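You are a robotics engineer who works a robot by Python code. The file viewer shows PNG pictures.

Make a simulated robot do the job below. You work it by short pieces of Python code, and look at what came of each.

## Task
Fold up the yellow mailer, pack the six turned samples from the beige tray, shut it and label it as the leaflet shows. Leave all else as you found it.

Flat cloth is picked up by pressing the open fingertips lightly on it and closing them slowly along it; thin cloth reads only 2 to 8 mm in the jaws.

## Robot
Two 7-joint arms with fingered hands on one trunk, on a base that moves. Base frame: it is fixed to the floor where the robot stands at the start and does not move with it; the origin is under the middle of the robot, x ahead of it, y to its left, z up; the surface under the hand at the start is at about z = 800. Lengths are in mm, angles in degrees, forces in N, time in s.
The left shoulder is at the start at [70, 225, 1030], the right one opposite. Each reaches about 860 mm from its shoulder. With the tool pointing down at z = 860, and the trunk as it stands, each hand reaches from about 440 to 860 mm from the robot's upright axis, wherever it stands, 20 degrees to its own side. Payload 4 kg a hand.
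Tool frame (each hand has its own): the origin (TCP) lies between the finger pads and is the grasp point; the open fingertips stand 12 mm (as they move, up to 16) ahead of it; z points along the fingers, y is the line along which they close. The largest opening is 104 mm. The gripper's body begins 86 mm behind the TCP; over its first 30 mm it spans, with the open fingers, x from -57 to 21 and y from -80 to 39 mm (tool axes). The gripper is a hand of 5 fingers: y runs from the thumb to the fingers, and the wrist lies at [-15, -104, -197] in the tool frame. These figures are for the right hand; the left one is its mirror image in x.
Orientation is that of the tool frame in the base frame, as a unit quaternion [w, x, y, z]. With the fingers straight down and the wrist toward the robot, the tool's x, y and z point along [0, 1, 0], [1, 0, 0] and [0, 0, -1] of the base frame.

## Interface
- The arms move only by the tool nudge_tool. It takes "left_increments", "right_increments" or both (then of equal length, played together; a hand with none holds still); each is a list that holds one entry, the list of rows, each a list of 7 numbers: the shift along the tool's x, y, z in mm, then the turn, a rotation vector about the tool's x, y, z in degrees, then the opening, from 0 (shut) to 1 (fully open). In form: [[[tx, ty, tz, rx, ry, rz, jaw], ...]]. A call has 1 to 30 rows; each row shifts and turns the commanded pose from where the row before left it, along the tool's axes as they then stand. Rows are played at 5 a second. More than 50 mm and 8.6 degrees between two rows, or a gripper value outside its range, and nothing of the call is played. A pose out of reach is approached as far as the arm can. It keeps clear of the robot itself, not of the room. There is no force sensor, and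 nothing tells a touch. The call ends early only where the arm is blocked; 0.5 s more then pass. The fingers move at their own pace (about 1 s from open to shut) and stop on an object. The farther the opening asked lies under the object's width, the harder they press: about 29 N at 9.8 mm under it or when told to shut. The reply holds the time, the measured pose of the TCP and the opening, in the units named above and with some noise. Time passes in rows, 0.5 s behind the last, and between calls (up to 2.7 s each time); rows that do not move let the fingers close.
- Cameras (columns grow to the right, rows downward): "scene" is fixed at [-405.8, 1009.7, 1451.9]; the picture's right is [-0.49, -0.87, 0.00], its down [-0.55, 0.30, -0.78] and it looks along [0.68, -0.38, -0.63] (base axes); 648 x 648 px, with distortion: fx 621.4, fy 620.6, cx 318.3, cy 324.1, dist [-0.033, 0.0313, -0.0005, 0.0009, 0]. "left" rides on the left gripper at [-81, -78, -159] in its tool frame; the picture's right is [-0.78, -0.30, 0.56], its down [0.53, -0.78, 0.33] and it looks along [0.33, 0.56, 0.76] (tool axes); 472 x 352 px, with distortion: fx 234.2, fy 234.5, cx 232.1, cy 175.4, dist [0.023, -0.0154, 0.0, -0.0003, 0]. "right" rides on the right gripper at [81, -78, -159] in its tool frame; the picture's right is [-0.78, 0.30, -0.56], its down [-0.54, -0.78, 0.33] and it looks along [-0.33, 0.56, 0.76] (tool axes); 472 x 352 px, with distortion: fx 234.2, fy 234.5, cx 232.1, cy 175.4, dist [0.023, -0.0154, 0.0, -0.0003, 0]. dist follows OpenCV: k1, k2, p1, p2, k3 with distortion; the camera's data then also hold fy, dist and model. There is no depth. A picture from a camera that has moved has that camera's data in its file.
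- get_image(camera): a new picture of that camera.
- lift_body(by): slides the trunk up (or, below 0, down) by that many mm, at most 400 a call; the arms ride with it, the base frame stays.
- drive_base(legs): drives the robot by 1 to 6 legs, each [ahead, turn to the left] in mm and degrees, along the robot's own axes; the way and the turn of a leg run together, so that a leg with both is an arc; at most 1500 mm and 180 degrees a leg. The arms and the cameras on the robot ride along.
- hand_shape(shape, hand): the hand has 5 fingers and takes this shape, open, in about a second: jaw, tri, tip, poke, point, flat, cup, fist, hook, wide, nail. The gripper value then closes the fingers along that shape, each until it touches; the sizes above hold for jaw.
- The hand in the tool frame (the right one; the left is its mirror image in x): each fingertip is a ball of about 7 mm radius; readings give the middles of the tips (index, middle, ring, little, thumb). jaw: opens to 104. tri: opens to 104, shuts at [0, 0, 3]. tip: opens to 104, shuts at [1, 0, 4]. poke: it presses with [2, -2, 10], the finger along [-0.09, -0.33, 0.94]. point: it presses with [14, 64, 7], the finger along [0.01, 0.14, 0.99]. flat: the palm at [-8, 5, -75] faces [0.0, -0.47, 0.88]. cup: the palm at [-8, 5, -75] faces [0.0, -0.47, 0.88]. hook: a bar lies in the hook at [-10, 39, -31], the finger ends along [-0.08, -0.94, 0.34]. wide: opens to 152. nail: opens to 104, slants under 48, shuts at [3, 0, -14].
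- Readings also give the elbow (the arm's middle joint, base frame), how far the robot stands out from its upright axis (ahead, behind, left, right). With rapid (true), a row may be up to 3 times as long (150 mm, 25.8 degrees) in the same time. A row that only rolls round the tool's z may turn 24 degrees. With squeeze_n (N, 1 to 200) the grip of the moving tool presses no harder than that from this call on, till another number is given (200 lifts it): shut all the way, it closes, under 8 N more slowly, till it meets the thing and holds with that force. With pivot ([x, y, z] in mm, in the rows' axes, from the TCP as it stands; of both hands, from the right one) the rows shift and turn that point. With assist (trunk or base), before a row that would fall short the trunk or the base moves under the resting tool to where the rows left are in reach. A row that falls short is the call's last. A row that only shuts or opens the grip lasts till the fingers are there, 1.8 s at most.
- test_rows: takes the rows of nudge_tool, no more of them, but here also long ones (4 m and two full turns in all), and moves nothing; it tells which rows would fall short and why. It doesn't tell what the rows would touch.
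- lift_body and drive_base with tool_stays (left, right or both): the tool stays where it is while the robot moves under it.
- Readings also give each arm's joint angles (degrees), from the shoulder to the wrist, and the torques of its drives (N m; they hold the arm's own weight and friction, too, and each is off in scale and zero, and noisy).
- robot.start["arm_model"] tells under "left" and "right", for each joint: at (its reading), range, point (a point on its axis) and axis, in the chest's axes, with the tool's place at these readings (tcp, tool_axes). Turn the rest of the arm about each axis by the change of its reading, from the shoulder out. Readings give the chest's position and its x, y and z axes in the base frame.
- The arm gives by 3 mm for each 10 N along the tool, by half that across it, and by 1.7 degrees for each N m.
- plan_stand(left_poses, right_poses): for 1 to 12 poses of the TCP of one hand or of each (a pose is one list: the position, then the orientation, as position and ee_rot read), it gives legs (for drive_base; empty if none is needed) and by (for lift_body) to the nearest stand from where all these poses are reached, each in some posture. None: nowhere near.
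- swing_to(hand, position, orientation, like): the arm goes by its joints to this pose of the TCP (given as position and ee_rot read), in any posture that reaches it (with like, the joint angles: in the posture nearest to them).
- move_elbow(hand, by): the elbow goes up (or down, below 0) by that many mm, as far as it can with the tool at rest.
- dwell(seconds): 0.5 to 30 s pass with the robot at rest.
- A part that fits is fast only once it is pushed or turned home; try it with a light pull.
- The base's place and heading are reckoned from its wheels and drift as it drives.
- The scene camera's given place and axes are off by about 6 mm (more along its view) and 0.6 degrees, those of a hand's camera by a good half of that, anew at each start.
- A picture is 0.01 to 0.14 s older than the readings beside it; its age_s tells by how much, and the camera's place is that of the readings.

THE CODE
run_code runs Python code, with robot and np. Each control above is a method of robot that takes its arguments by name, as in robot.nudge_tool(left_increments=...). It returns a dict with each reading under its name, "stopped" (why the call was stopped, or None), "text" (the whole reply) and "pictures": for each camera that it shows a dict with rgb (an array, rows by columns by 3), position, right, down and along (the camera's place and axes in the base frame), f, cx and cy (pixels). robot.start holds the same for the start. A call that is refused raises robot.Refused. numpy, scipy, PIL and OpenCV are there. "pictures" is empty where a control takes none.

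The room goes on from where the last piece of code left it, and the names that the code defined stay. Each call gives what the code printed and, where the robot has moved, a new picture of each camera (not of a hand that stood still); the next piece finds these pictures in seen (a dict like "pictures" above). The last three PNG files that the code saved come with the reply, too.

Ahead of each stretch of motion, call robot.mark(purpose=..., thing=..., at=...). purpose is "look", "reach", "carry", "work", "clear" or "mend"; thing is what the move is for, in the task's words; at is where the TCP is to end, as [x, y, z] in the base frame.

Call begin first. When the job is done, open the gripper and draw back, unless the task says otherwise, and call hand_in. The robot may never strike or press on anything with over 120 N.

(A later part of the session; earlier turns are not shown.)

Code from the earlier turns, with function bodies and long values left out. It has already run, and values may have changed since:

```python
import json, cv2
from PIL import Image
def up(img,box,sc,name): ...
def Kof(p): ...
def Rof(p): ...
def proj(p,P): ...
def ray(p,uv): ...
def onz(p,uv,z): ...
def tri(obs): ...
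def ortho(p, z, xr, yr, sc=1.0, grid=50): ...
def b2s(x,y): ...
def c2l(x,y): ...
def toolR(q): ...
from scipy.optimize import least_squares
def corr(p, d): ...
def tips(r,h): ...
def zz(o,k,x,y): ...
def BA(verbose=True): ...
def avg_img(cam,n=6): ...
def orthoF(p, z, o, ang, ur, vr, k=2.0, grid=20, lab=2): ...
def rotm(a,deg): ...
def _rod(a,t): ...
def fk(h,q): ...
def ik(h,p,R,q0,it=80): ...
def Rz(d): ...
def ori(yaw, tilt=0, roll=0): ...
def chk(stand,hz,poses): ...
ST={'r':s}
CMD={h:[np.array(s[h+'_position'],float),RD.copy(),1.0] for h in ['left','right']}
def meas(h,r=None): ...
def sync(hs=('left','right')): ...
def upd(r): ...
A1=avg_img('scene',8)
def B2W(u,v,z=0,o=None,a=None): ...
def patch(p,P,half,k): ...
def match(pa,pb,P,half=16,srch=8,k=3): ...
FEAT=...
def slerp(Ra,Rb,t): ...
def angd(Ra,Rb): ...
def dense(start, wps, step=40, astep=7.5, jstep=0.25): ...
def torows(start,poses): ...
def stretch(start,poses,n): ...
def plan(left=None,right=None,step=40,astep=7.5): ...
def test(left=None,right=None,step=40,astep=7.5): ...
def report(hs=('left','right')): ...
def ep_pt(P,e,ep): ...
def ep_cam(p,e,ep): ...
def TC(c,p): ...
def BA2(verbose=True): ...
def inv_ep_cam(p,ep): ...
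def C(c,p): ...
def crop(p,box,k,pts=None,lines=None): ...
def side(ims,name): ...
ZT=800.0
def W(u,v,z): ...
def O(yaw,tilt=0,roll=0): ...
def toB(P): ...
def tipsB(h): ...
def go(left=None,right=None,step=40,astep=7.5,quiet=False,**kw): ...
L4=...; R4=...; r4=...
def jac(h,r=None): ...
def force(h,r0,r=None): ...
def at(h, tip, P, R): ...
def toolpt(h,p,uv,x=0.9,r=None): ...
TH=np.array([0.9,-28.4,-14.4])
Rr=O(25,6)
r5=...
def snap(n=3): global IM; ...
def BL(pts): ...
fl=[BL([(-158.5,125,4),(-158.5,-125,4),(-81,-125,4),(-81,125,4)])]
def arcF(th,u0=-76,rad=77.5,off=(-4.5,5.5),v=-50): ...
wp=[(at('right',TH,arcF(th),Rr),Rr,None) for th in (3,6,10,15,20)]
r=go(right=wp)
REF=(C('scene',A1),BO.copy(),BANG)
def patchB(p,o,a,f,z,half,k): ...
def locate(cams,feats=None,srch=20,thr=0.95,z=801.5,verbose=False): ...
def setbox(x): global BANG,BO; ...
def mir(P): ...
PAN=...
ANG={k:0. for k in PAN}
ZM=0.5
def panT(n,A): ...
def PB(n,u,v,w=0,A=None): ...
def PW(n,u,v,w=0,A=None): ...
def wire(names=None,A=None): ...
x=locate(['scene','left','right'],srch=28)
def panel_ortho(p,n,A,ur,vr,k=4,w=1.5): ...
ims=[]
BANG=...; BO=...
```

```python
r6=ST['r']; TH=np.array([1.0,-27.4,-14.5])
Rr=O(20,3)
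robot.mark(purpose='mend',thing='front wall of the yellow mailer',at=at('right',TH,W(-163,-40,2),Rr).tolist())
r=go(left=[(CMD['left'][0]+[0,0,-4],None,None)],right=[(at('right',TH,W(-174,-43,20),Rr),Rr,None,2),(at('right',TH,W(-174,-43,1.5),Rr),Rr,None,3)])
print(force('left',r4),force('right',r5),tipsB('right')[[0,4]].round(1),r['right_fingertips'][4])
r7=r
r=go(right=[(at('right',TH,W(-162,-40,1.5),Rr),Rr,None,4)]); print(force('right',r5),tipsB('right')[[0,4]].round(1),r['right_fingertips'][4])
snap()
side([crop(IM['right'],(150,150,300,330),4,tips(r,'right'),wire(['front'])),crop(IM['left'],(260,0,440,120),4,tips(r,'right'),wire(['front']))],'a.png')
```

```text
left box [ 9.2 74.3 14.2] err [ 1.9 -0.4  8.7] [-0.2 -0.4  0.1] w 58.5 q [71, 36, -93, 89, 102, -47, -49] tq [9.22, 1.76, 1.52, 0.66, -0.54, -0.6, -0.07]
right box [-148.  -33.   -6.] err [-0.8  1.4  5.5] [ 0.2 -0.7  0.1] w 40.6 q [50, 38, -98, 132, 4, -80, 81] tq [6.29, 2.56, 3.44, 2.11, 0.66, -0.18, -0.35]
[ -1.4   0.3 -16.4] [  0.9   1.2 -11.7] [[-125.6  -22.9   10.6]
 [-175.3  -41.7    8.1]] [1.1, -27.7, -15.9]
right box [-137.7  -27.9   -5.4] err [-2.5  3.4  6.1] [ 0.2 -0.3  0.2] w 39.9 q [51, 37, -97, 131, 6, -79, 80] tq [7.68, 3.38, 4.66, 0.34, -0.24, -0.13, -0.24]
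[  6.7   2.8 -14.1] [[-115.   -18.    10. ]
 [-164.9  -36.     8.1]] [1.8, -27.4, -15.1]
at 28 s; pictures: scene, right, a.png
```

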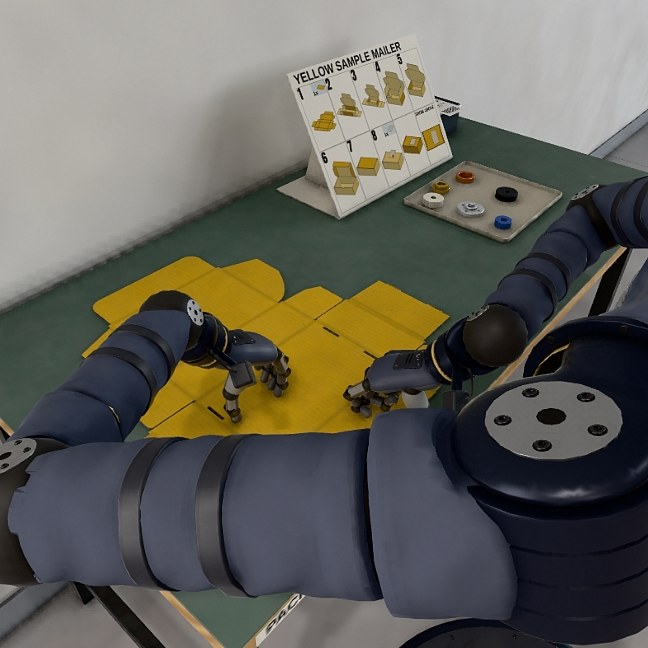

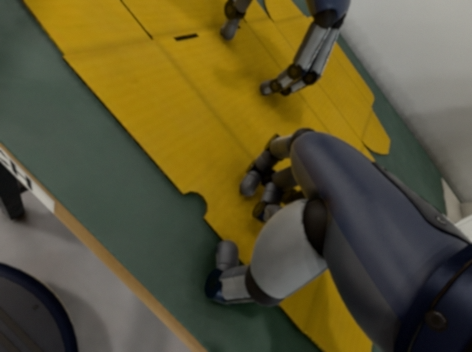

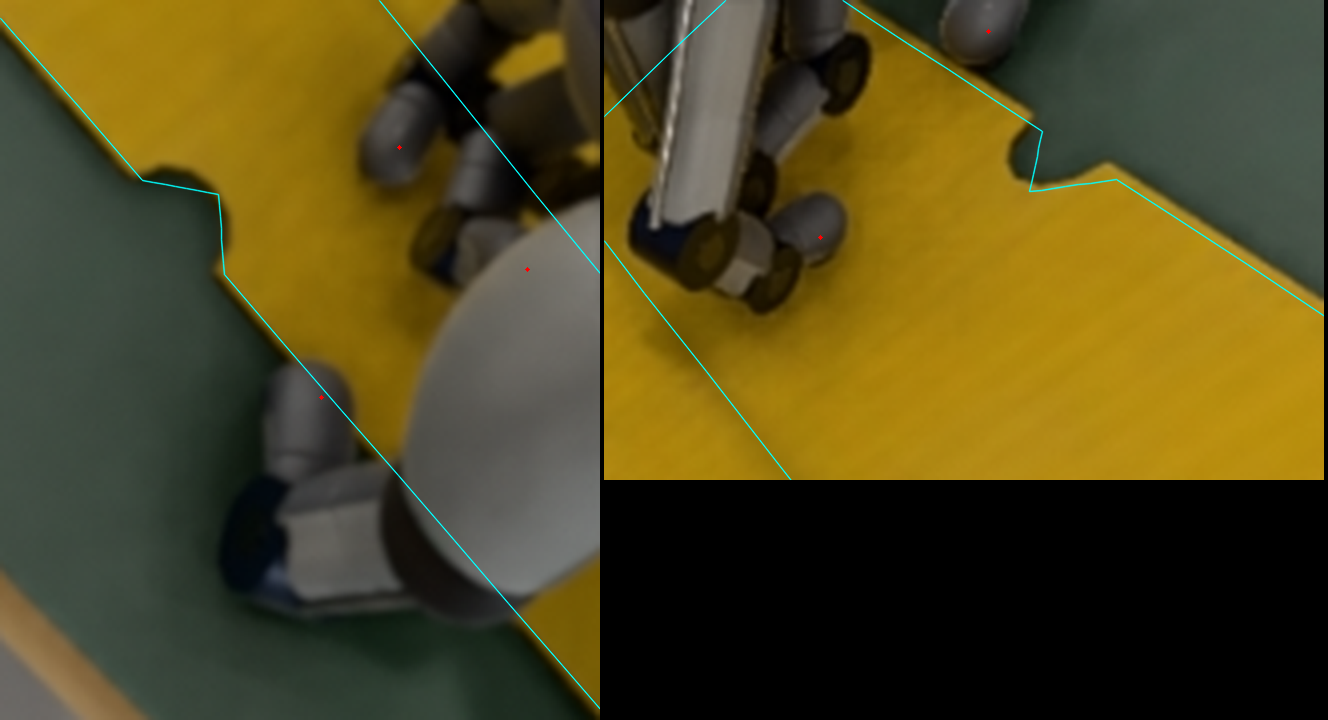

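```python
Rr=O(20,9)
def spiral(th,u0=-160,z0=7,v=-38,k=0.1,rad=78):
    t=np.radians(th); return W(u0+rad*(1-np.cos(t))+k*th*np.cos(t),v,z0+rad*np.sin(t)-k*th*np.sin(t))
robot.mark(purpose='work',thing='front wall of the yellow mailer',at=at('right',TH,spiral(25),Rr).tolist())
r=go(right=[(at('right',TH,W(-160,-38,5),Rr),Rr,None,3)]); print(force('right',r5),tipsB('right')[[0,4]].round(1),r['right_fingertips'][4])
wp=[(at('right',TH,spiral(th),Rr),Rr,None) for th in (2,5,8,12,16,20,25)]
r=go(right=wp); print(force('right',r5),tipsB('right')[[0,4]].round(1),r['right_fingertips'][4])
snap()
side([crop(IM['right'],(150,150,300,330),4,tips(r,'right'),wire(['front'],{'front':25})),crop(IM['left'],(260,0,440,120),4,tips(r,'right'),wire(['front'],{'front':25}))],'a.png')
```

```text
right box [-137.   -28.8   -5.3] err [-4.9  0.1 -0.3] [-0.2  0.3  0.2] w 34.7 q [49, 38, -100, 131, -2, -78, 82] tq [10.46, 2.56, 8.18, 3.21, -1.53, -0.01, -0.14]
[ 6.5  1.8 -2. ] [[-126.2  -21.3   14.9]
 [-159.9  -35.2    7.7]] [1.9, -21.5, -16.4]
right box [-122.3  -26.7   27.9] err [ 0.2  2.2 -1. ] [-0.1 -0.1  0.3] w 39.9 q [52, 38, -96, 134, 3, -80, 80] tq [9.17, 2.32, 6.72, 4.22, -0.72, 0.17, -0.2]
[ 2.4  1.3 -1.8] [[-100.9  -16.4   46.1]
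 [-152.1  -35.4   37.7]] [2.2, -29.0, -14.6]
at 32 s; pictures: scene, right, a.png
```

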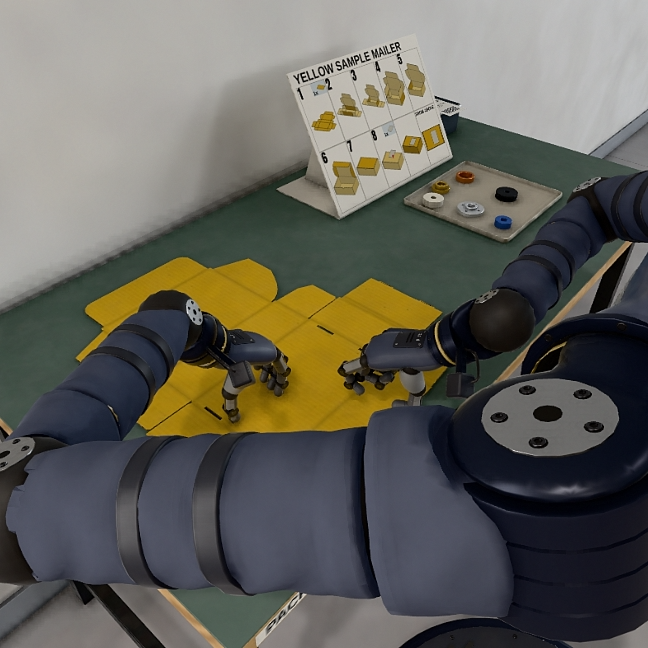

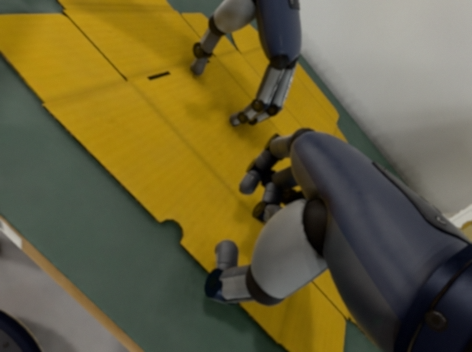

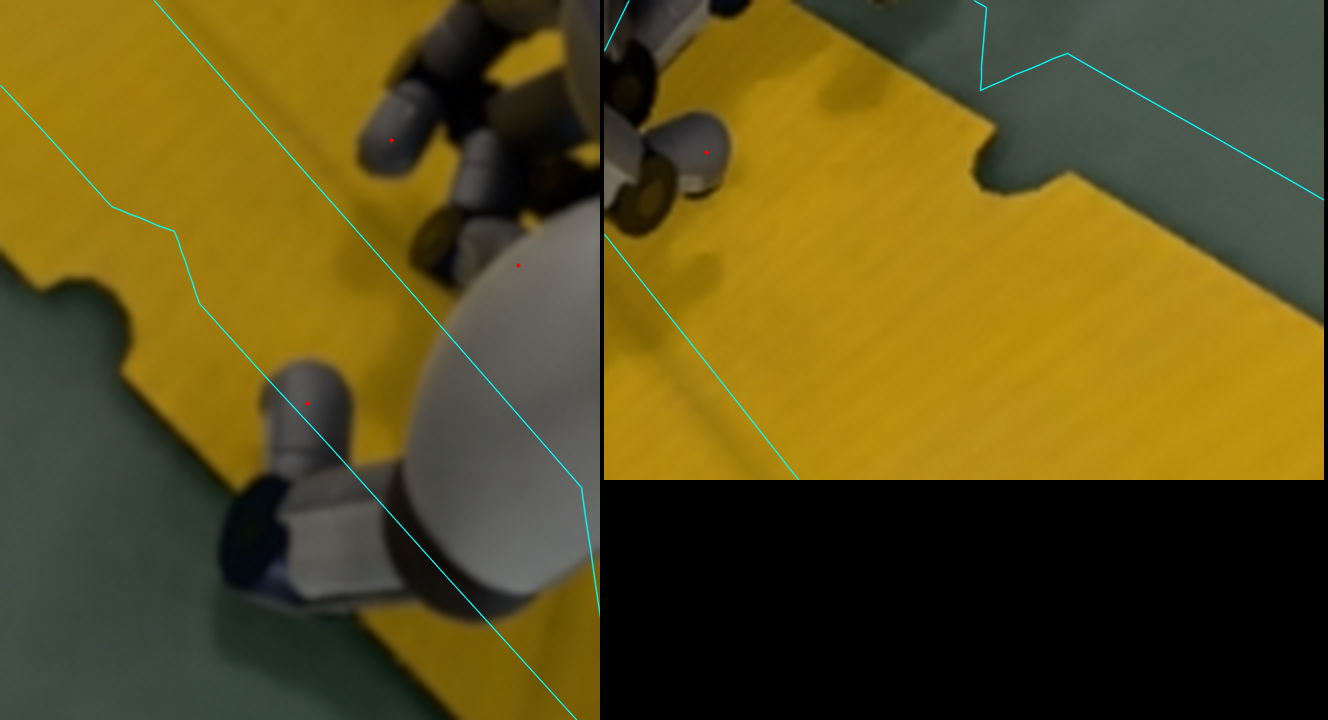

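```python
snap(6)
FB=[f for f in FEAT if f[0]>-100]
for c in ['scene','left','right']: locate([c],FB,srch=28)
x=locate(['scene'],FB,srch=28); setbox(x)
ims=[]
for p in (IM['left'],IM['right']):
    a=panel_ortho(p,'front',{},(-180,-60),(-40,140),3).copy()
    for u in(-159,-81): cv2.line(a,(0,int((-60-u)*3)),(540,int((-60-u)*3)),(0,255,255),1)
    for v in(125,0): cv2.line(a,(int((140-v)*3),0),(int((140-v)*3),360),(0,255,255),1)
    ims.append(a)
side(ims,'a.png')
# bench edges in the box frame
e=onz(C('scene',A1),[(250,640),(393,492),(519,355),(0,419),(215,640),(640,226)],800); print(toB(e).round())
print(tipsB('left').round(1))
```

```text
['scene'] du,dv,dang [6.47 1.87 1.73] n 11 med res 0.32
['left'] du,dv,dang [6.36 0.31 1.76] n 6 med res 0.53
['right'] du,dv,dang [5.18 0.85 1.97] n 3 med res 0.23
['scene'] du,dv,dang [6.47 1.87 1.73] n 11 med res 0.32
box now [174.5 736.8] 20.6
[[-218.  307.    0.]
 [-224.   62.    0.]
 [-225. -279.    0.]
 [ 259.  326.    0.]
 [-191.  331.    0.]
 [-232. -819.    0.]]
[[ -2.1  34.8  10.9]
 [ 13.7  33.   12.5]
 [ 29.5  32.3  16.1]
 [ 45.1  29.4  27.8]
 [  8.6 111.   11.9]]
at 32 s; pictures: a.png
```

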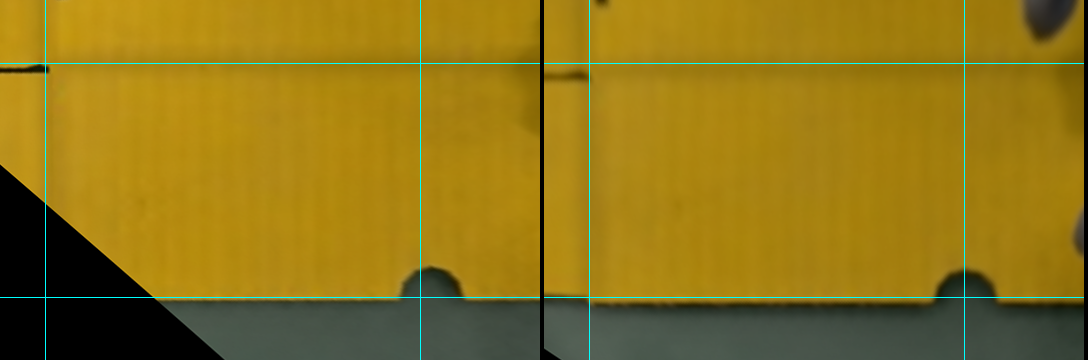

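```python
TJ=np.array([0.4,-33.5,3.2])   # thumb tip, jaw at 0.5
Rr=O(0,8)
wp=[(at('right',TJ,W(-176,62,35),Rr),Rr,0.5),(at('right',TJ,W(-173,65,7),Rr),Rr,0.5,3)]
t=test(right=wp)
if 'fall short' not in t['text']:
    robot.mark(purpose='mend',thing='front wall of the yellow mailer',at=wp[-1][0].tolist())
    upd(robot.hand_shape(shape='jaw',hand='right')); CMD['right'][2]=1.0
    r=go(right=wp[:1]); r8=r; print(r['right_fingertips'])
    TJ=np.array(r['right_fingertips'][4])
    r=go(right=[(at('right',TJ,W(-173,65,7),Rr),Rr,0.5,3)]); print(force('right',r8),tipsB('right')[[0,4]].round(1),r['right_fingertips'][4]); r9=r
    r=go(right=[(at('right',TJ,W(-157,65,7),Rr),Rr,0.5,4)]); print(force('right',r8),force('left',r4),tipsB('right')[[0,4]].round(1),r['right_fingertips'][4])
    snap()
    side([crop(IM['right'],(150,150,300,330),4,tips(r,'right'),wire(['front'])),crop(IM['left'],(322,0,472,180),4,tips(r,'right'),wire(['front']))],'a.png')
```

```text
6 rows: every row is in reach
right fingertips at the last pose, as now bent (base frame): [[42.0, 759.0, 832.0], [14.0, 737.0, 860.0], [15.0, 720.0, 869.0], [17.0, 710.0, 874.0], [-8.0, 740.0, 825.0]]
right box [-143.7   63.8   41.7] err [-0.4  2.2 -1.1] [-0.2 -0.2 -0.2] w 57.6 q [47, 11, -92, 123, 1, -110, 90] tq [10.26, -2.28, 6.86, 4.12, -0.68, -0.05, -0.24]
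[[6.0, 36.0, 4.4], [-11.1, 36.4, 3.2], [-27.1, 36.8, 0.8], [-42.4, 36.5, -12.4], [0.4, -33.9, 3.0]]
right box [-139.8   66.5   16.6] err [0.1 1.9 1.9] [-0.1 -0.3 -0. ] w 52.0 q [46, 11, -94, 120, -1, -106, 92] tq [7.58, -0.84, 5.34, 2.72, -0.07, 0.09, -0.26]
[ 0.5  0.7 -6.9] [[-106.4   72.5   17.4]
 [-172.6   66.     9. ]] [-0.5, -33.6, 2.8]
right box [-127.1   66.8   17.4] err [-3.2  2.2  2.7] [0.2 0.4 0.4] w 55.4 q [46, 12, -92, 118, 1, -104, 90] tq [9.24, 0.46, 5.7, 1.49, -0.58, -0.07, -0.22]
[ 4.5  0.2 -8.2] [ -3.5   0.8 -15.2] [[ -93.8   73.    17.9]
 [-163.7   66.9    8.1]] [0.4, -37.5, 4.4]
at 36 s; pictures: scene, right, a.png
```

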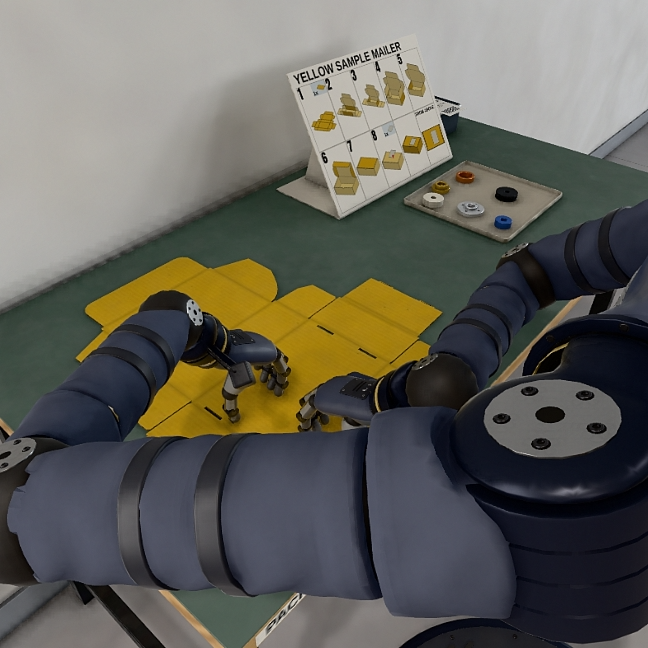

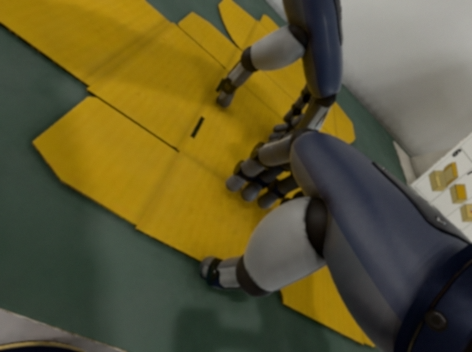

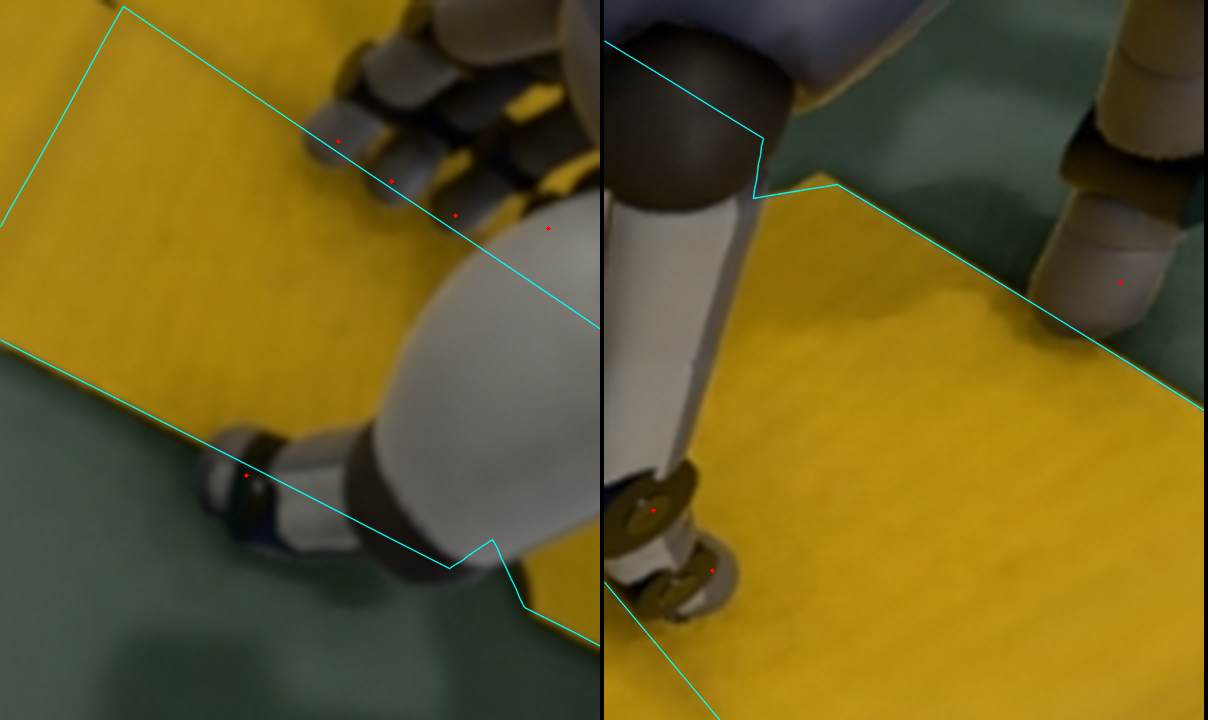

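```python
robot.mark(purpose='work',thing='front wall of the yellow mailer',at=at('right',TJ,spiral(22,-149,8,65,0.05),Rr).tolist())
r=go(right=[(at('right',TJ,W(-149,65,7),Rr),Rr,0.5,2)]); print(force('right',r8),force('left',r4),tipsB('right')[[0,4]].round(1),r['right_fingertips'][4])
snap(2); i1=crop(IM['left'],(372,0,472,130),4,tips(r,'right'),wire(['front']))
if tipsB('right')[4][2]<10.5:
    wp=[(at('right',TJ,spiral(th,-149,8,65,0.05),Rr),Rr,None) for th in (5,12,22)]
    r=go(right=wp); print(force('right',r8),tipsB('right')[[0,4]].round(1),r['right_fingertips'][4])
    snap()
side([i1,crop(IM['right'],(150,150,300,330),4,tips(r,'right'),wire(['front'],{'front':22})),crop(IM['left'],(352,0,472,180),4,tips(r,'right'),wire(['front'],{'front':22}))],'a.png')
```

```text
right box [-119.2   67.1   17.3] err [-3.3  2.5  2.6] [-0.   0.3  0.1] w 55.4 q [47, 12, -92, 117, 2, -103, 90] tq [11.01, 1.08, 6.74, 0.06, -1.14, -0.23, -0.29]
[ 9.  -0.  -8.9] [ -3.8   1.1 -14.3] [[ -85.8   73.2   17.8]
 [-157.9   66.8    9.1]] [-0.2, -39.5, 3.0]
right box [-108.7   64.8   43.7] err [ 0.4  0.2 -0.8] [-0.2 -0.2  0.1] w 50.1 q [49, 11, -89, 119, 4, -106, 88] tq [10.35, -2.31, 6.87, 4.27, -0.71, -0.12, -0.16]
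[-0.3 -0.3  0.5] [[ -75.4   70.8   44.4]
 [-139.8   64.2   35.4]] [-0.5, -32.0, 3.8]
at 38 s; pictures: scene, right, a.png
```

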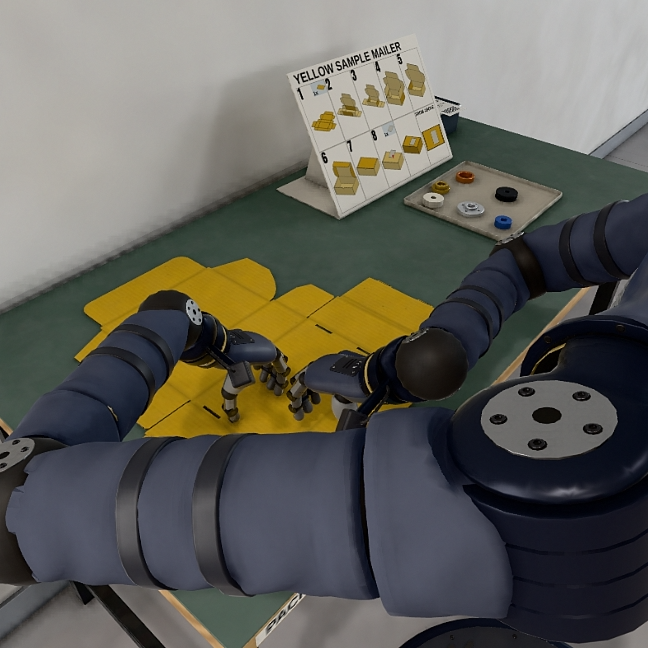

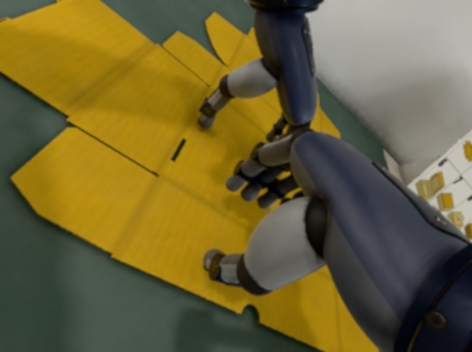

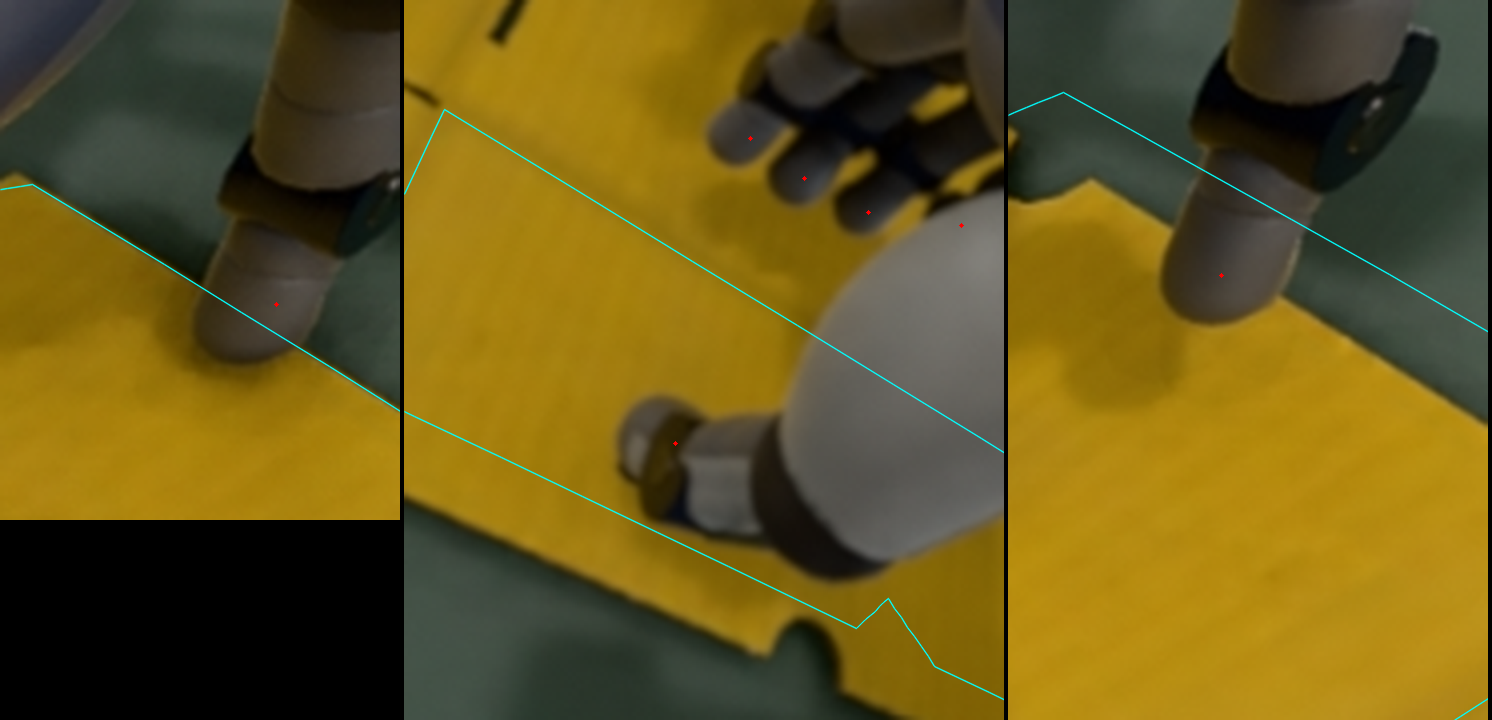

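```python
x=locate(['scene'],FB,srch=28); setbox(x)
Rr=O(0,6)
robot.mark(purpose='mend',thing='front wall of the yellow mailer',at=at('right',TH,W(-160,65,6),Rr).tolist())
upd(robot.hand_shape(shape='nail',hand='right')); CMD['right'][2]=1.0
r=go(right=[(at('right',TH,W(-174,65,25),Rr),Rr,0.38,4),(at('right',TH,W(-173,65,5.5),Rr),Rr,0.38,3)]); print(force('right',r8),tipsB('right')[[0,4]].round(1),r['right_fingertips'][4])
snap(3); i1=crop(IM['left'],(372,0,472,130),5,tips(r,'right'),wire(['front']))
r=go(right=[(at('right',TH,W(-160,65,5.5),Rr),Rr,0.38,4)]); print(force('right',r8),force('left',r4),tipsB('right')[[0,4]].round(1),r['right_fingertips'][4],r['right_fingertips'][0])
snap(3); locate(['scene'],FB)
side([i1,crop(IM['left'],(372,0,472,130),5,tips(r,'right'),wire(['front'])),crop(IM['right'],(150,150,300,330),3.5,tips(r,'right'),wire(['front']))],'a.png')
```

```text
['scene'] du,dv,dang [3.35 0.   0.07] n 12 med res 0.34
box now [177.7 738. ] 20.67
right box [-143.8   65.    -5. ] err [0.5 1.  1.1] [ 0.1 -0.  -0. ] w 40.2 q [44, 12, -94, 118, 0, -103, 92] tq [8.32, -0.64, 5.88, 2.67, -0.28, 0.07, -0.23]
[ 1.3  0.5 -6.1] [[-119.4   67.2   11.7]
 [-172.2   66.4    8.2]] [1.4, -26.9, -16.1]
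right box [-133.5   66.7   -2.6] err [-2.3  2.7  3.5] [0.  0.3 0.3] w 40.9 q [45, 12, -93, 117, 2, -102, 91] tq [10.32, 0.55, 6.47, 0.25, -0.84, -0.18, -0.28]
[ 7.4  0.4 -9.6] [ -4.9   1.5 -14.2] [[-107.6   68.4   14.3]
 [-164.6   68.2    8.4]] [1.6, -29.8, -14.0] [1.5, 27.5, -14.2]
['scene'] du,dv,dang [-0.03  0.07  0.03] n 15 med res 0.15
at 43 s; pictures: scene, right, a.png
```

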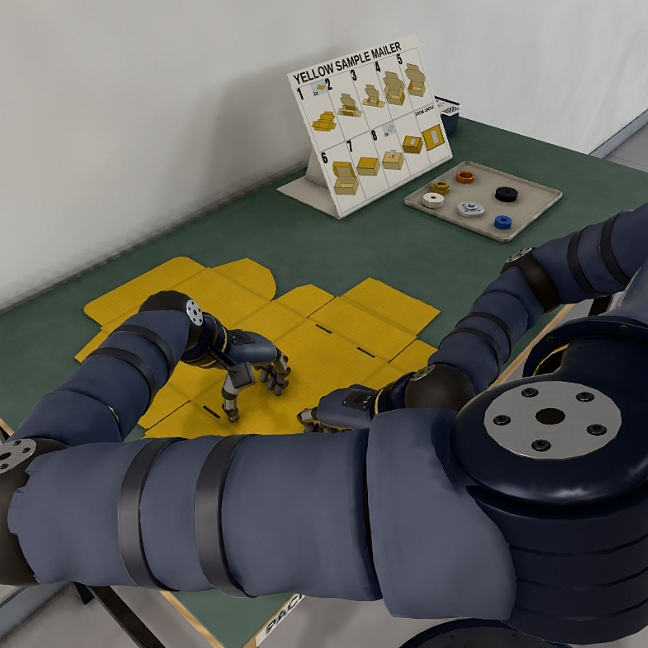

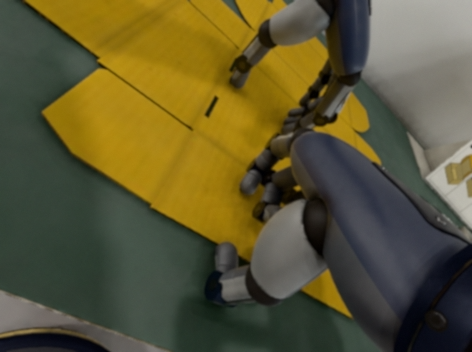

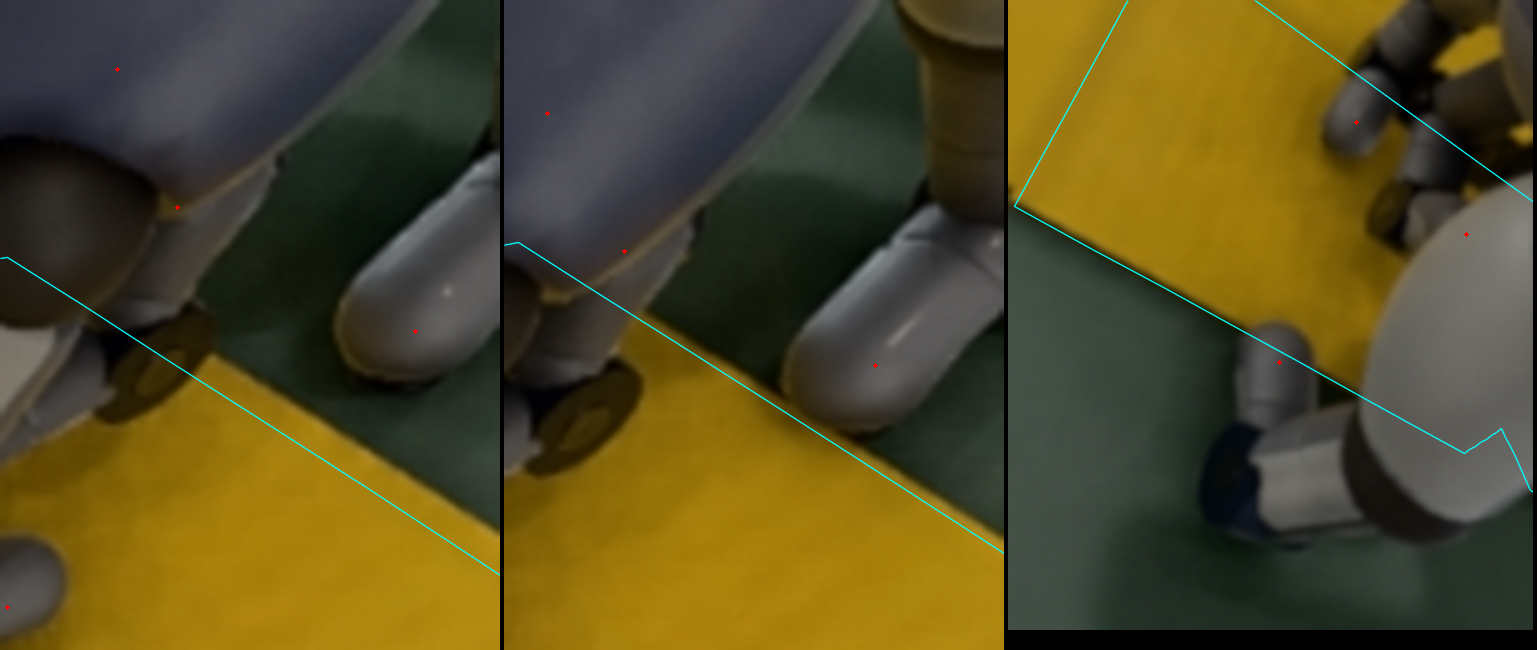

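```python
robot.mark(purpose='work',thing='front wall of the yellow mailer',at=at('right',TH,W(-153,65,6),Rr).tolist())
r=go(right=[(at('right',TH,W(-153,65,6),Rr),Rr,0.38,3)]); print(force('right',r8),force('left',r4),tipsB('right')[[0,4]].round(1),r['right_fingertips'][4],r['right_fingertips'][0])
snap(4); locate(['scene'],FB)
side([crop(IM['left'],(392,20,472,130),7,tips(r,'right'),wire(['front'])),crop(IM['right'],(150,170,300,330),4.5,tips(r,'right'),wire(['front']))],'a.png')
```

```text
right box [-129.4   66.1   -4.4] err [-5.1  2.1  1.2] [0.  0.3 0.3] w 41.2 q [46, 13, -93, 116, 2, -100, 91] tq [12.39, 1.12, 8.1, 0.26, -1.9, -0.03, -0.11]
[11.1  0.7 -7. ] [ -4.6   0.7 -13.7] [[-103.4   67.8   12.5]
 [-160.2   67.9    7.4]] [1.9, -29.5, -14.8] [1.5, 27.5, -14.2]
['scene'] du,dv,dang [ 4.63  0.17 -0.12] n 16 med res 0.25
at 44 s; pictures: scene, right, a.png
```

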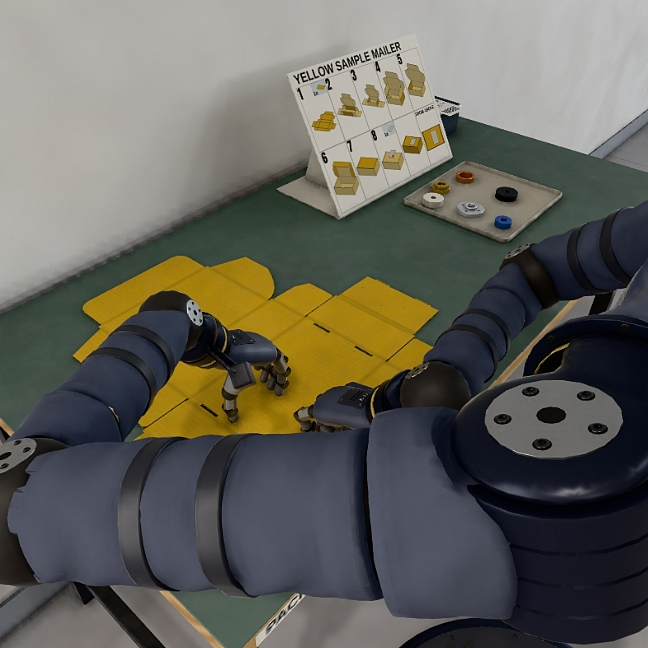

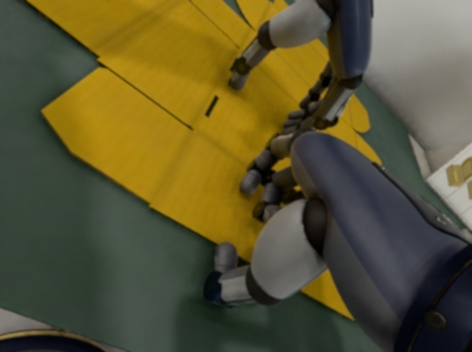

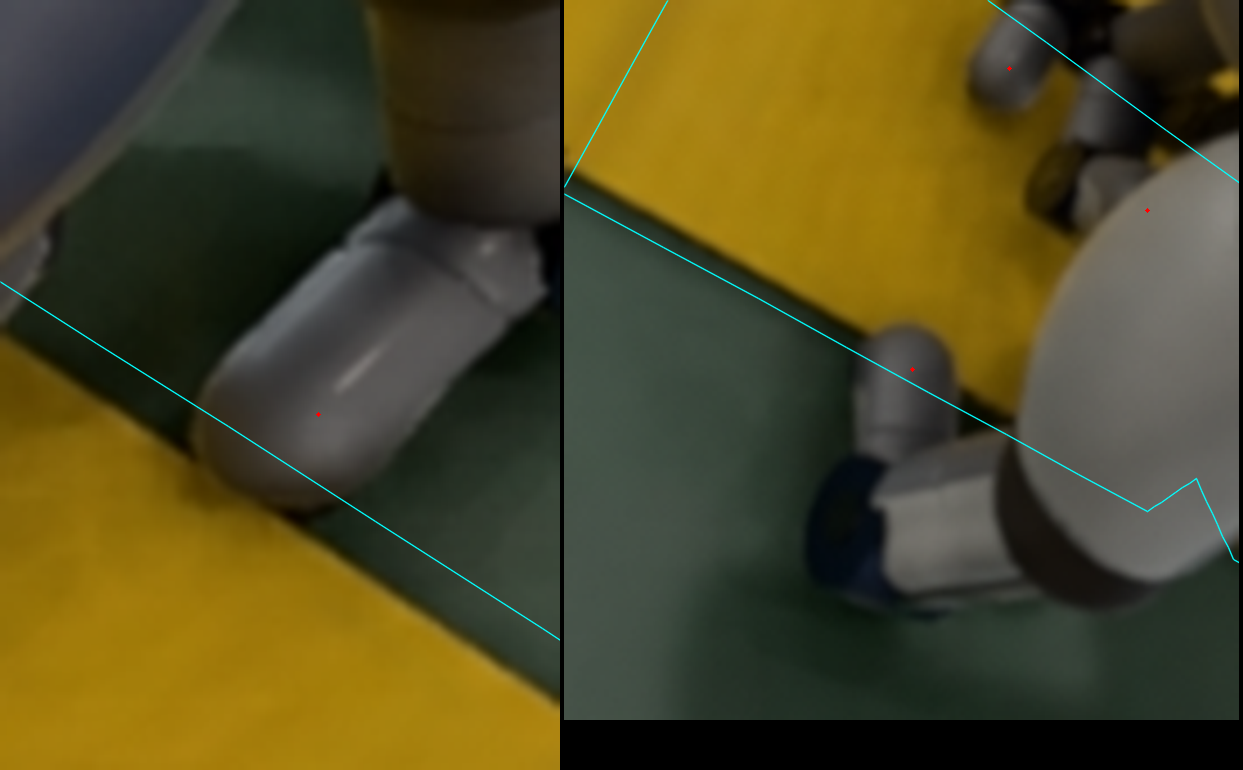

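```python
wp=[(at('right',TH,spiral(th,-153,7.5,65,0.1),Rr),Rr,None) for th in (3,7,12,17,22)]
robot.mark(purpose='work',thing='front wall of the yellow mailer',at=wp[-1][0].tolist())
r=go(right=wp); print(force('right',r8),tipsB('right')[[0,4]].round(1),r['right_fingertips'][4]); print(tipsB('left').round(1))
snap(3); x=locate(['scene'],FB); setbox(x)
side([crop(IM['left'],(352,0,472,180),4,tips(r,'right'),wire(['front'],{'front':22})),crop(IM['right'],(150,170,300,330),4.5,tips(r,'right'),wire(['front'],{'front':22}))],'a.png')
```

```text
right box [-115.5   65.6   23. ] err [ 1.1  1.6 -1.3] [ 0.1 -0.2  0. ] w 39.2 q [48, 12, -90, 118, 5, -103, 89] tq [10.68, -2.51, 7.04, 4.03, -0.62, -0.08, -0.19]
[0.1 0.  0.2] [[ -89.6   67.1   40.1]
 [-144.5   67.5   35.6]] [2.0, -27.5, -15.7]
[[ -4.   34.6   9.6]
 [ 11.6  33.2  11.5]
 [ 27.5  32.4  15. ]
 [ 43.   29.5  26.8]
 [  7.9 111.8  11. ]]
['scene'] du,dv,dang [ 9.77  0.25 -0.24] n 15 med res 0.26
box now [186.7 741.7] 20.43
at 45 s; pictures: scene, right, a.png
```

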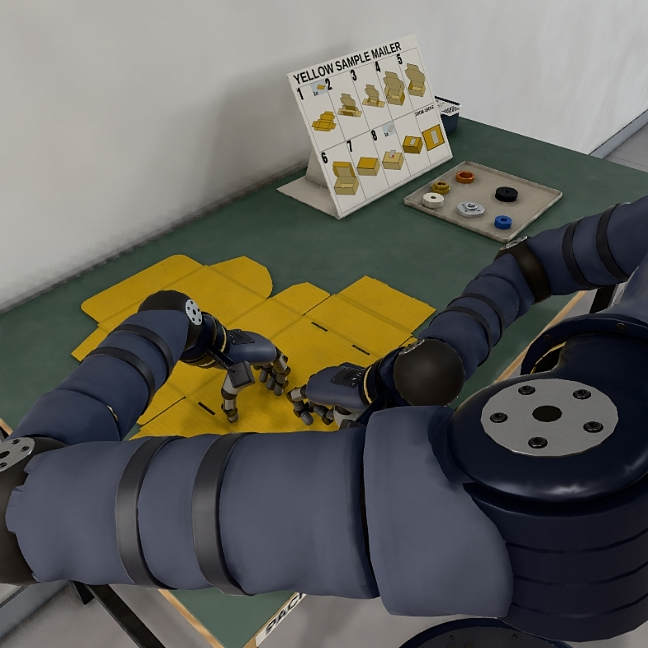

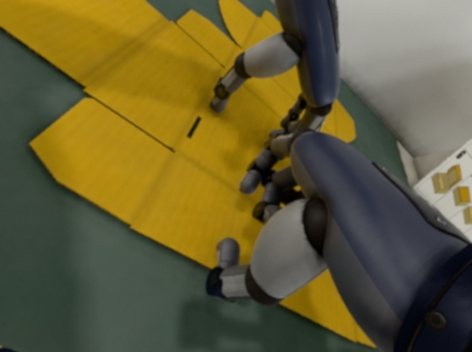

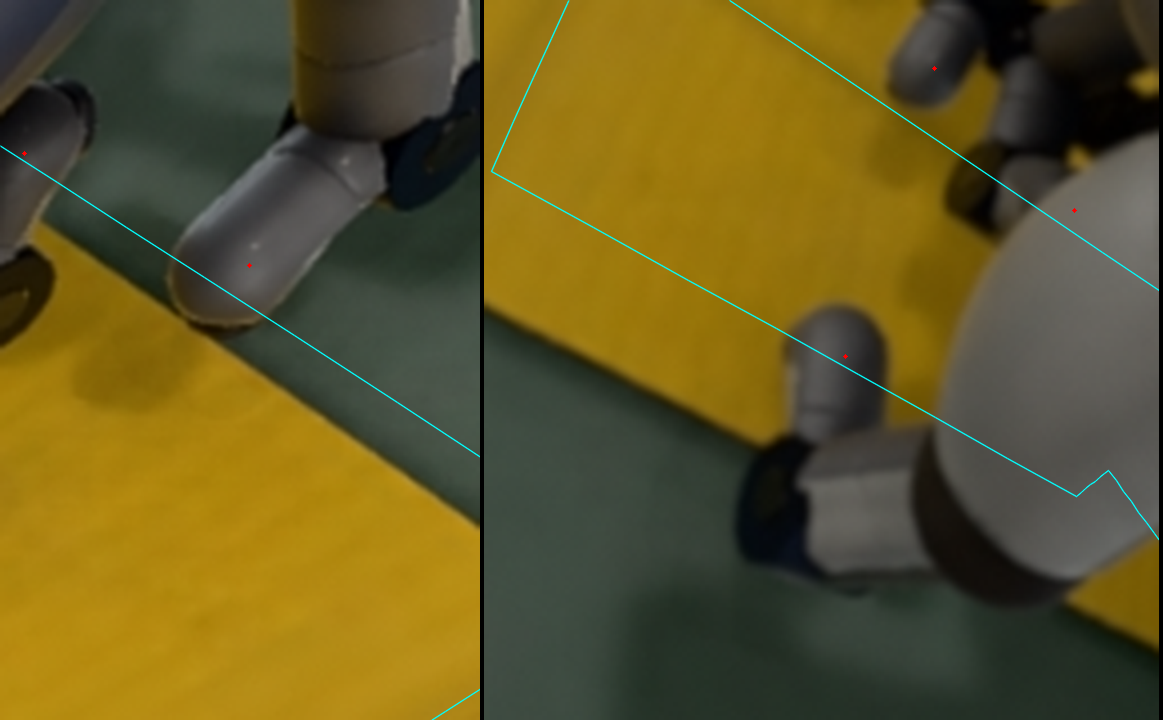

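```python
e=onz(C('scene',A1),[(393,492),(519,355)],800); print(toB(e).round()); print(ST['r']['robot x, y, heading'])
robot.mark(purpose='carry',thing='yellow mailer, front wall out over the bench edge',at=(meas('left')[0]+Rz(17.4)@[-105,0,0]).tolist())
def drive(legs,**kw):
    r0=ST['r']; r=upd(robot.drive_base(legs=legs,**kw))
    a=np.array(r0['robot x, y, heading']); b=np.array(r['robot x, y, heading']); R=Rz(b[2]-a[2]+1e-9)
    for h in ('left','right'):
        if kw.get('tool_stays') in (h,'both'): continue
        CMD[h][0]=R@(CMD[h][0]-[a[0],a[1],0])+[b[0],b[1],0]; CMD[h][1]=R@CMD[h][1]
    print(b,r['chest position']); report(); return r
r=drive([[-105,0]])
snap(3)
BO=BO+(Rz(17.4)@[-100,0,0])[:2]
for c in ['scene','left','right']: locate([c],FB,srch=40)
```

```text
[[-237.   61.    0.]
 [-237. -280.    0.]]
[-304.8, 594.0, 17.3]
[-405.6  558.9   17.6] [-409.9, 560.3, 1185.9]
left box [-112.5   77.8   14.9] err [4.7 0.5 9.4] [-0.5 -0.4 -0.4] w 62.6 q [70, 36, -92, 88, 103, -48, -50] tq [8.65, 1.24, 1.31, 0.75, -0.3, -0.62, 0.01]
right box [-231.7   72.    23. ] err [ 1.8  4.5 -1.3] [ 0.  -0.3 -0.2] w 40.4 q [48, 12, -90, 118, 4, -103, 89] tq [10.43, -1.85, 7.1, 4.37, -0.58, -0.03, -0.19]
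['scene'] du,dv,dang [11.75 -5.34  0.12] n 2 med res 0.13
too few
too few
at 47 s; pictures: scene, right, left
```

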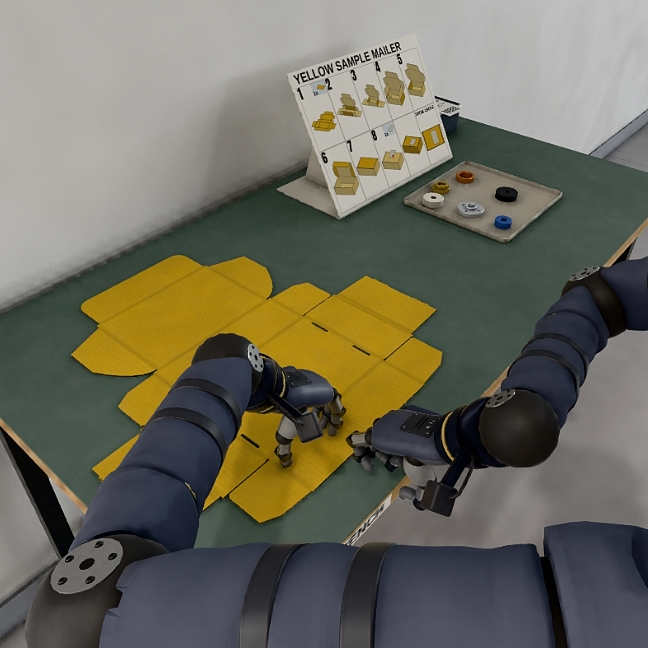

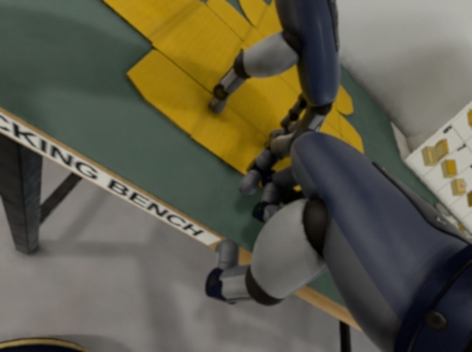

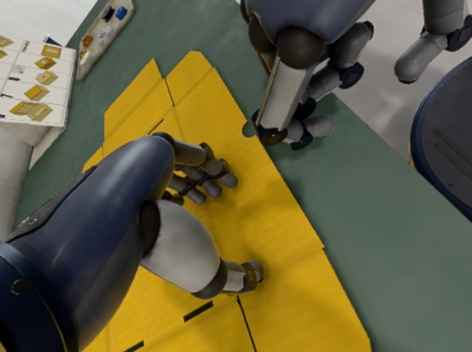

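```python
BO=np.array([186.7,741.7]); BANG=20.43
for c in ['scene','left','right']: locate([c],FB,srch=25)
robot.mark(purpose='mend',thing='yellow mailer',at=W(10,125,35).tolist())
Rr=O(15,28)
wl=[(CMD['left'][0]+[0,0,25],None,None,2),(W(15,125,35),O(-90),None)]
wr=[(at('right',TH,W(-285,-40,45),Rr),Rr,0.38)]
t=test(wl,wr)
if 'fall short' not in t['text']:
    r=go(wl,wr); r=upd(robot.hand_shape(shape='flat',hand='left')); CMD['left'][2]=1.0
    print(r['left_fingertips'],r['left_gripper_width']); print(tipsB('left').round(1)); r10=r
    snap(3)
    for c in ['scene','left','right']: locate([c],FB,srch=25)
```

```text
['scene'] du,dv,dang [-1.31  0.13  0.17] n 21 med res 0.27
['left'] du,dv,dang [-0.21 -2.87  0.27] n 6 med res 0.33
['right'] du,dv,dang [-0.72  1.13  1.19] n 2 med res 0.1
6 rows: every row is in reach
left fingertips at the last pose, as now bent (base frame): [[168.0, 828.0, 840.0], [185.0, 834.0, 840.0], [200.0, 840.0, 844.0], [216.0, 844.0, 857.0], [149.0, 904.0, 841.0]]
right fingertips at the last pose, as now bent (base frame): [[-28.0, 636.0, 869.0], [-56.0, 603.0, 884.0], [-52.0, 586.0, 889.0], [-49.0, 573.0, 894.0], [-68.0, 608.0, 844.0]]
left box [ 18.7 125.9  43. ] err [3.7 0.9 8. ] [-0.3 -0.4 -0.3] w 62.2 q [73, 26, -84, 53, 114, -64, -72] tq [18.65, 1.55, 7.25, 1.99, 0.77, 0.39, 0.05]
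right box [-255.   -31.1   44.2] err [-0.2  1.9 -0.9] [-0.2  0.  -0.5] w 40.4 q [50, 40, -109, 137, -29, -86, 93] tq [8.19, 2.61, 5.86, 5.29, -0.86, -0.08, -0.16]
[[-11.7, 94.4, -22.5], [11.3, 103.7, -17.0], [32.1, 95.1, -21.1], [53.0, 71.4, -30.9], [-46.7, 52.1, -45.0]] 96.0
[[  6.4  31.3  65.8]
 [ 29.4  21.9  60.5]
 [ 50.2  30.4  64.7]
 [ 71.2  54.1  74.6]
 [-28.6  73.9  87.8]]
['scene'] du,dv,dang [-1.36  0.18  0.2 ] n 17 med res 0.27
['left'] du,dv,dang [-2.1  -2.28  0.26] n 12 med res 0.28
too few
at 50 s; pictures: scene, right, left
```

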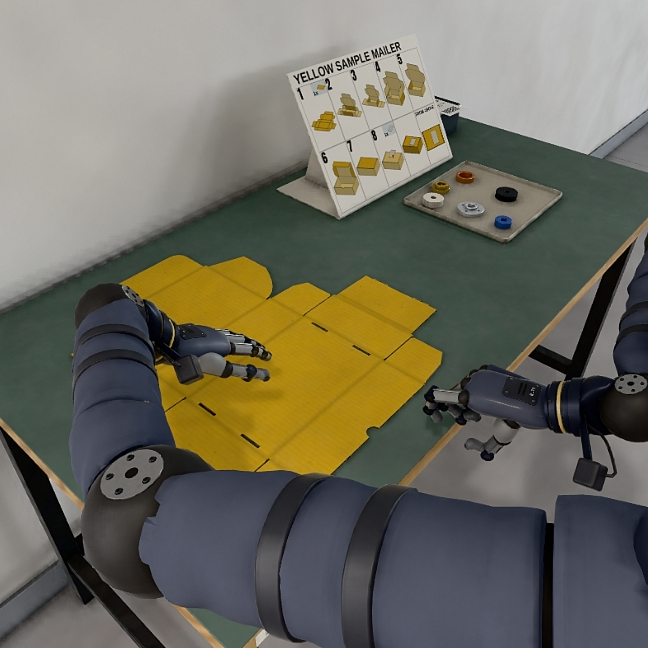

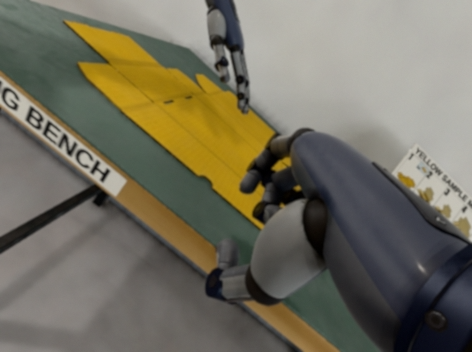

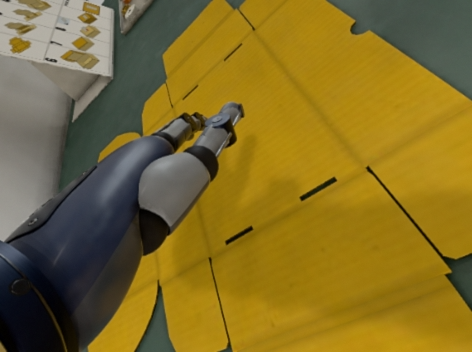

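```python
setbox([-1.3,0,0.2]); sync()
FM=np.array([11.3,103.7,-17.0]); Rl=O(-90,10)
robot.mark(purpose='carry',thing='yellow mailer, front wall out over the bench edge',at=at('left',FM,W(-75,15,1),Rl).tolist())
r=go(left=[(at('left',FM,W(28,15,20),Rl),Rl,None),(at('left',FM,W(28,15,1),Rl),Rl,None,2)]); print(force('left',r10),tipsB('left').round(1))
r=go(left=[(at('left',FM,W(-2,15,1),Rl),Rl,None,3)]); print(force('left',r10),tipsB('left').round(1))
snap(3); x=locate(['scene'],FB,srch=35)
```

```text
box now [185.5 741.2] 20.63
left box [ 18.2 114.6 -31. ] err [1.5 0.4 2.7] [-1.  -0.  -0.2] w 0.0 q [63, 20, -75, 38, 121, -64, -90] tq [15.94, 1.5, 4.41, 2.4, 0.45, -0.05, -0.04]
[-3.2  0.  -4.3] [[  6.3  25.7   8. ]
 [ 28.6  13.9   9.3]
 [ 51.1  23.3  10.9]
 [ 72.7  47.9  18.4]
 [-23.   68.5  26.1]]
left box [-10.2 113.9 -32.4] err [ 3.1 -0.2  1.3] [-0.5 -0.1 -0. ] w 0.0 q [62, 27, -79, 53, 121, -57, -83] tq [15.46, 2.5, 5.67, 2.52, 0.42, -0.49, 0.01]
[-4.6  1.9 -1.9] [[-22.5  22.5  11.2]
 [  1.5  10.8   8.1]
 [ 22.9  22.4   8.8]
 [ 44.4  47.   16.6]
 [-51.3  67.3  24.3]]
['scene'] du,dv,dang [-2.9   0.03  0.08] n 18 med res 0.27
at 53 s; pictures: scene, left
```

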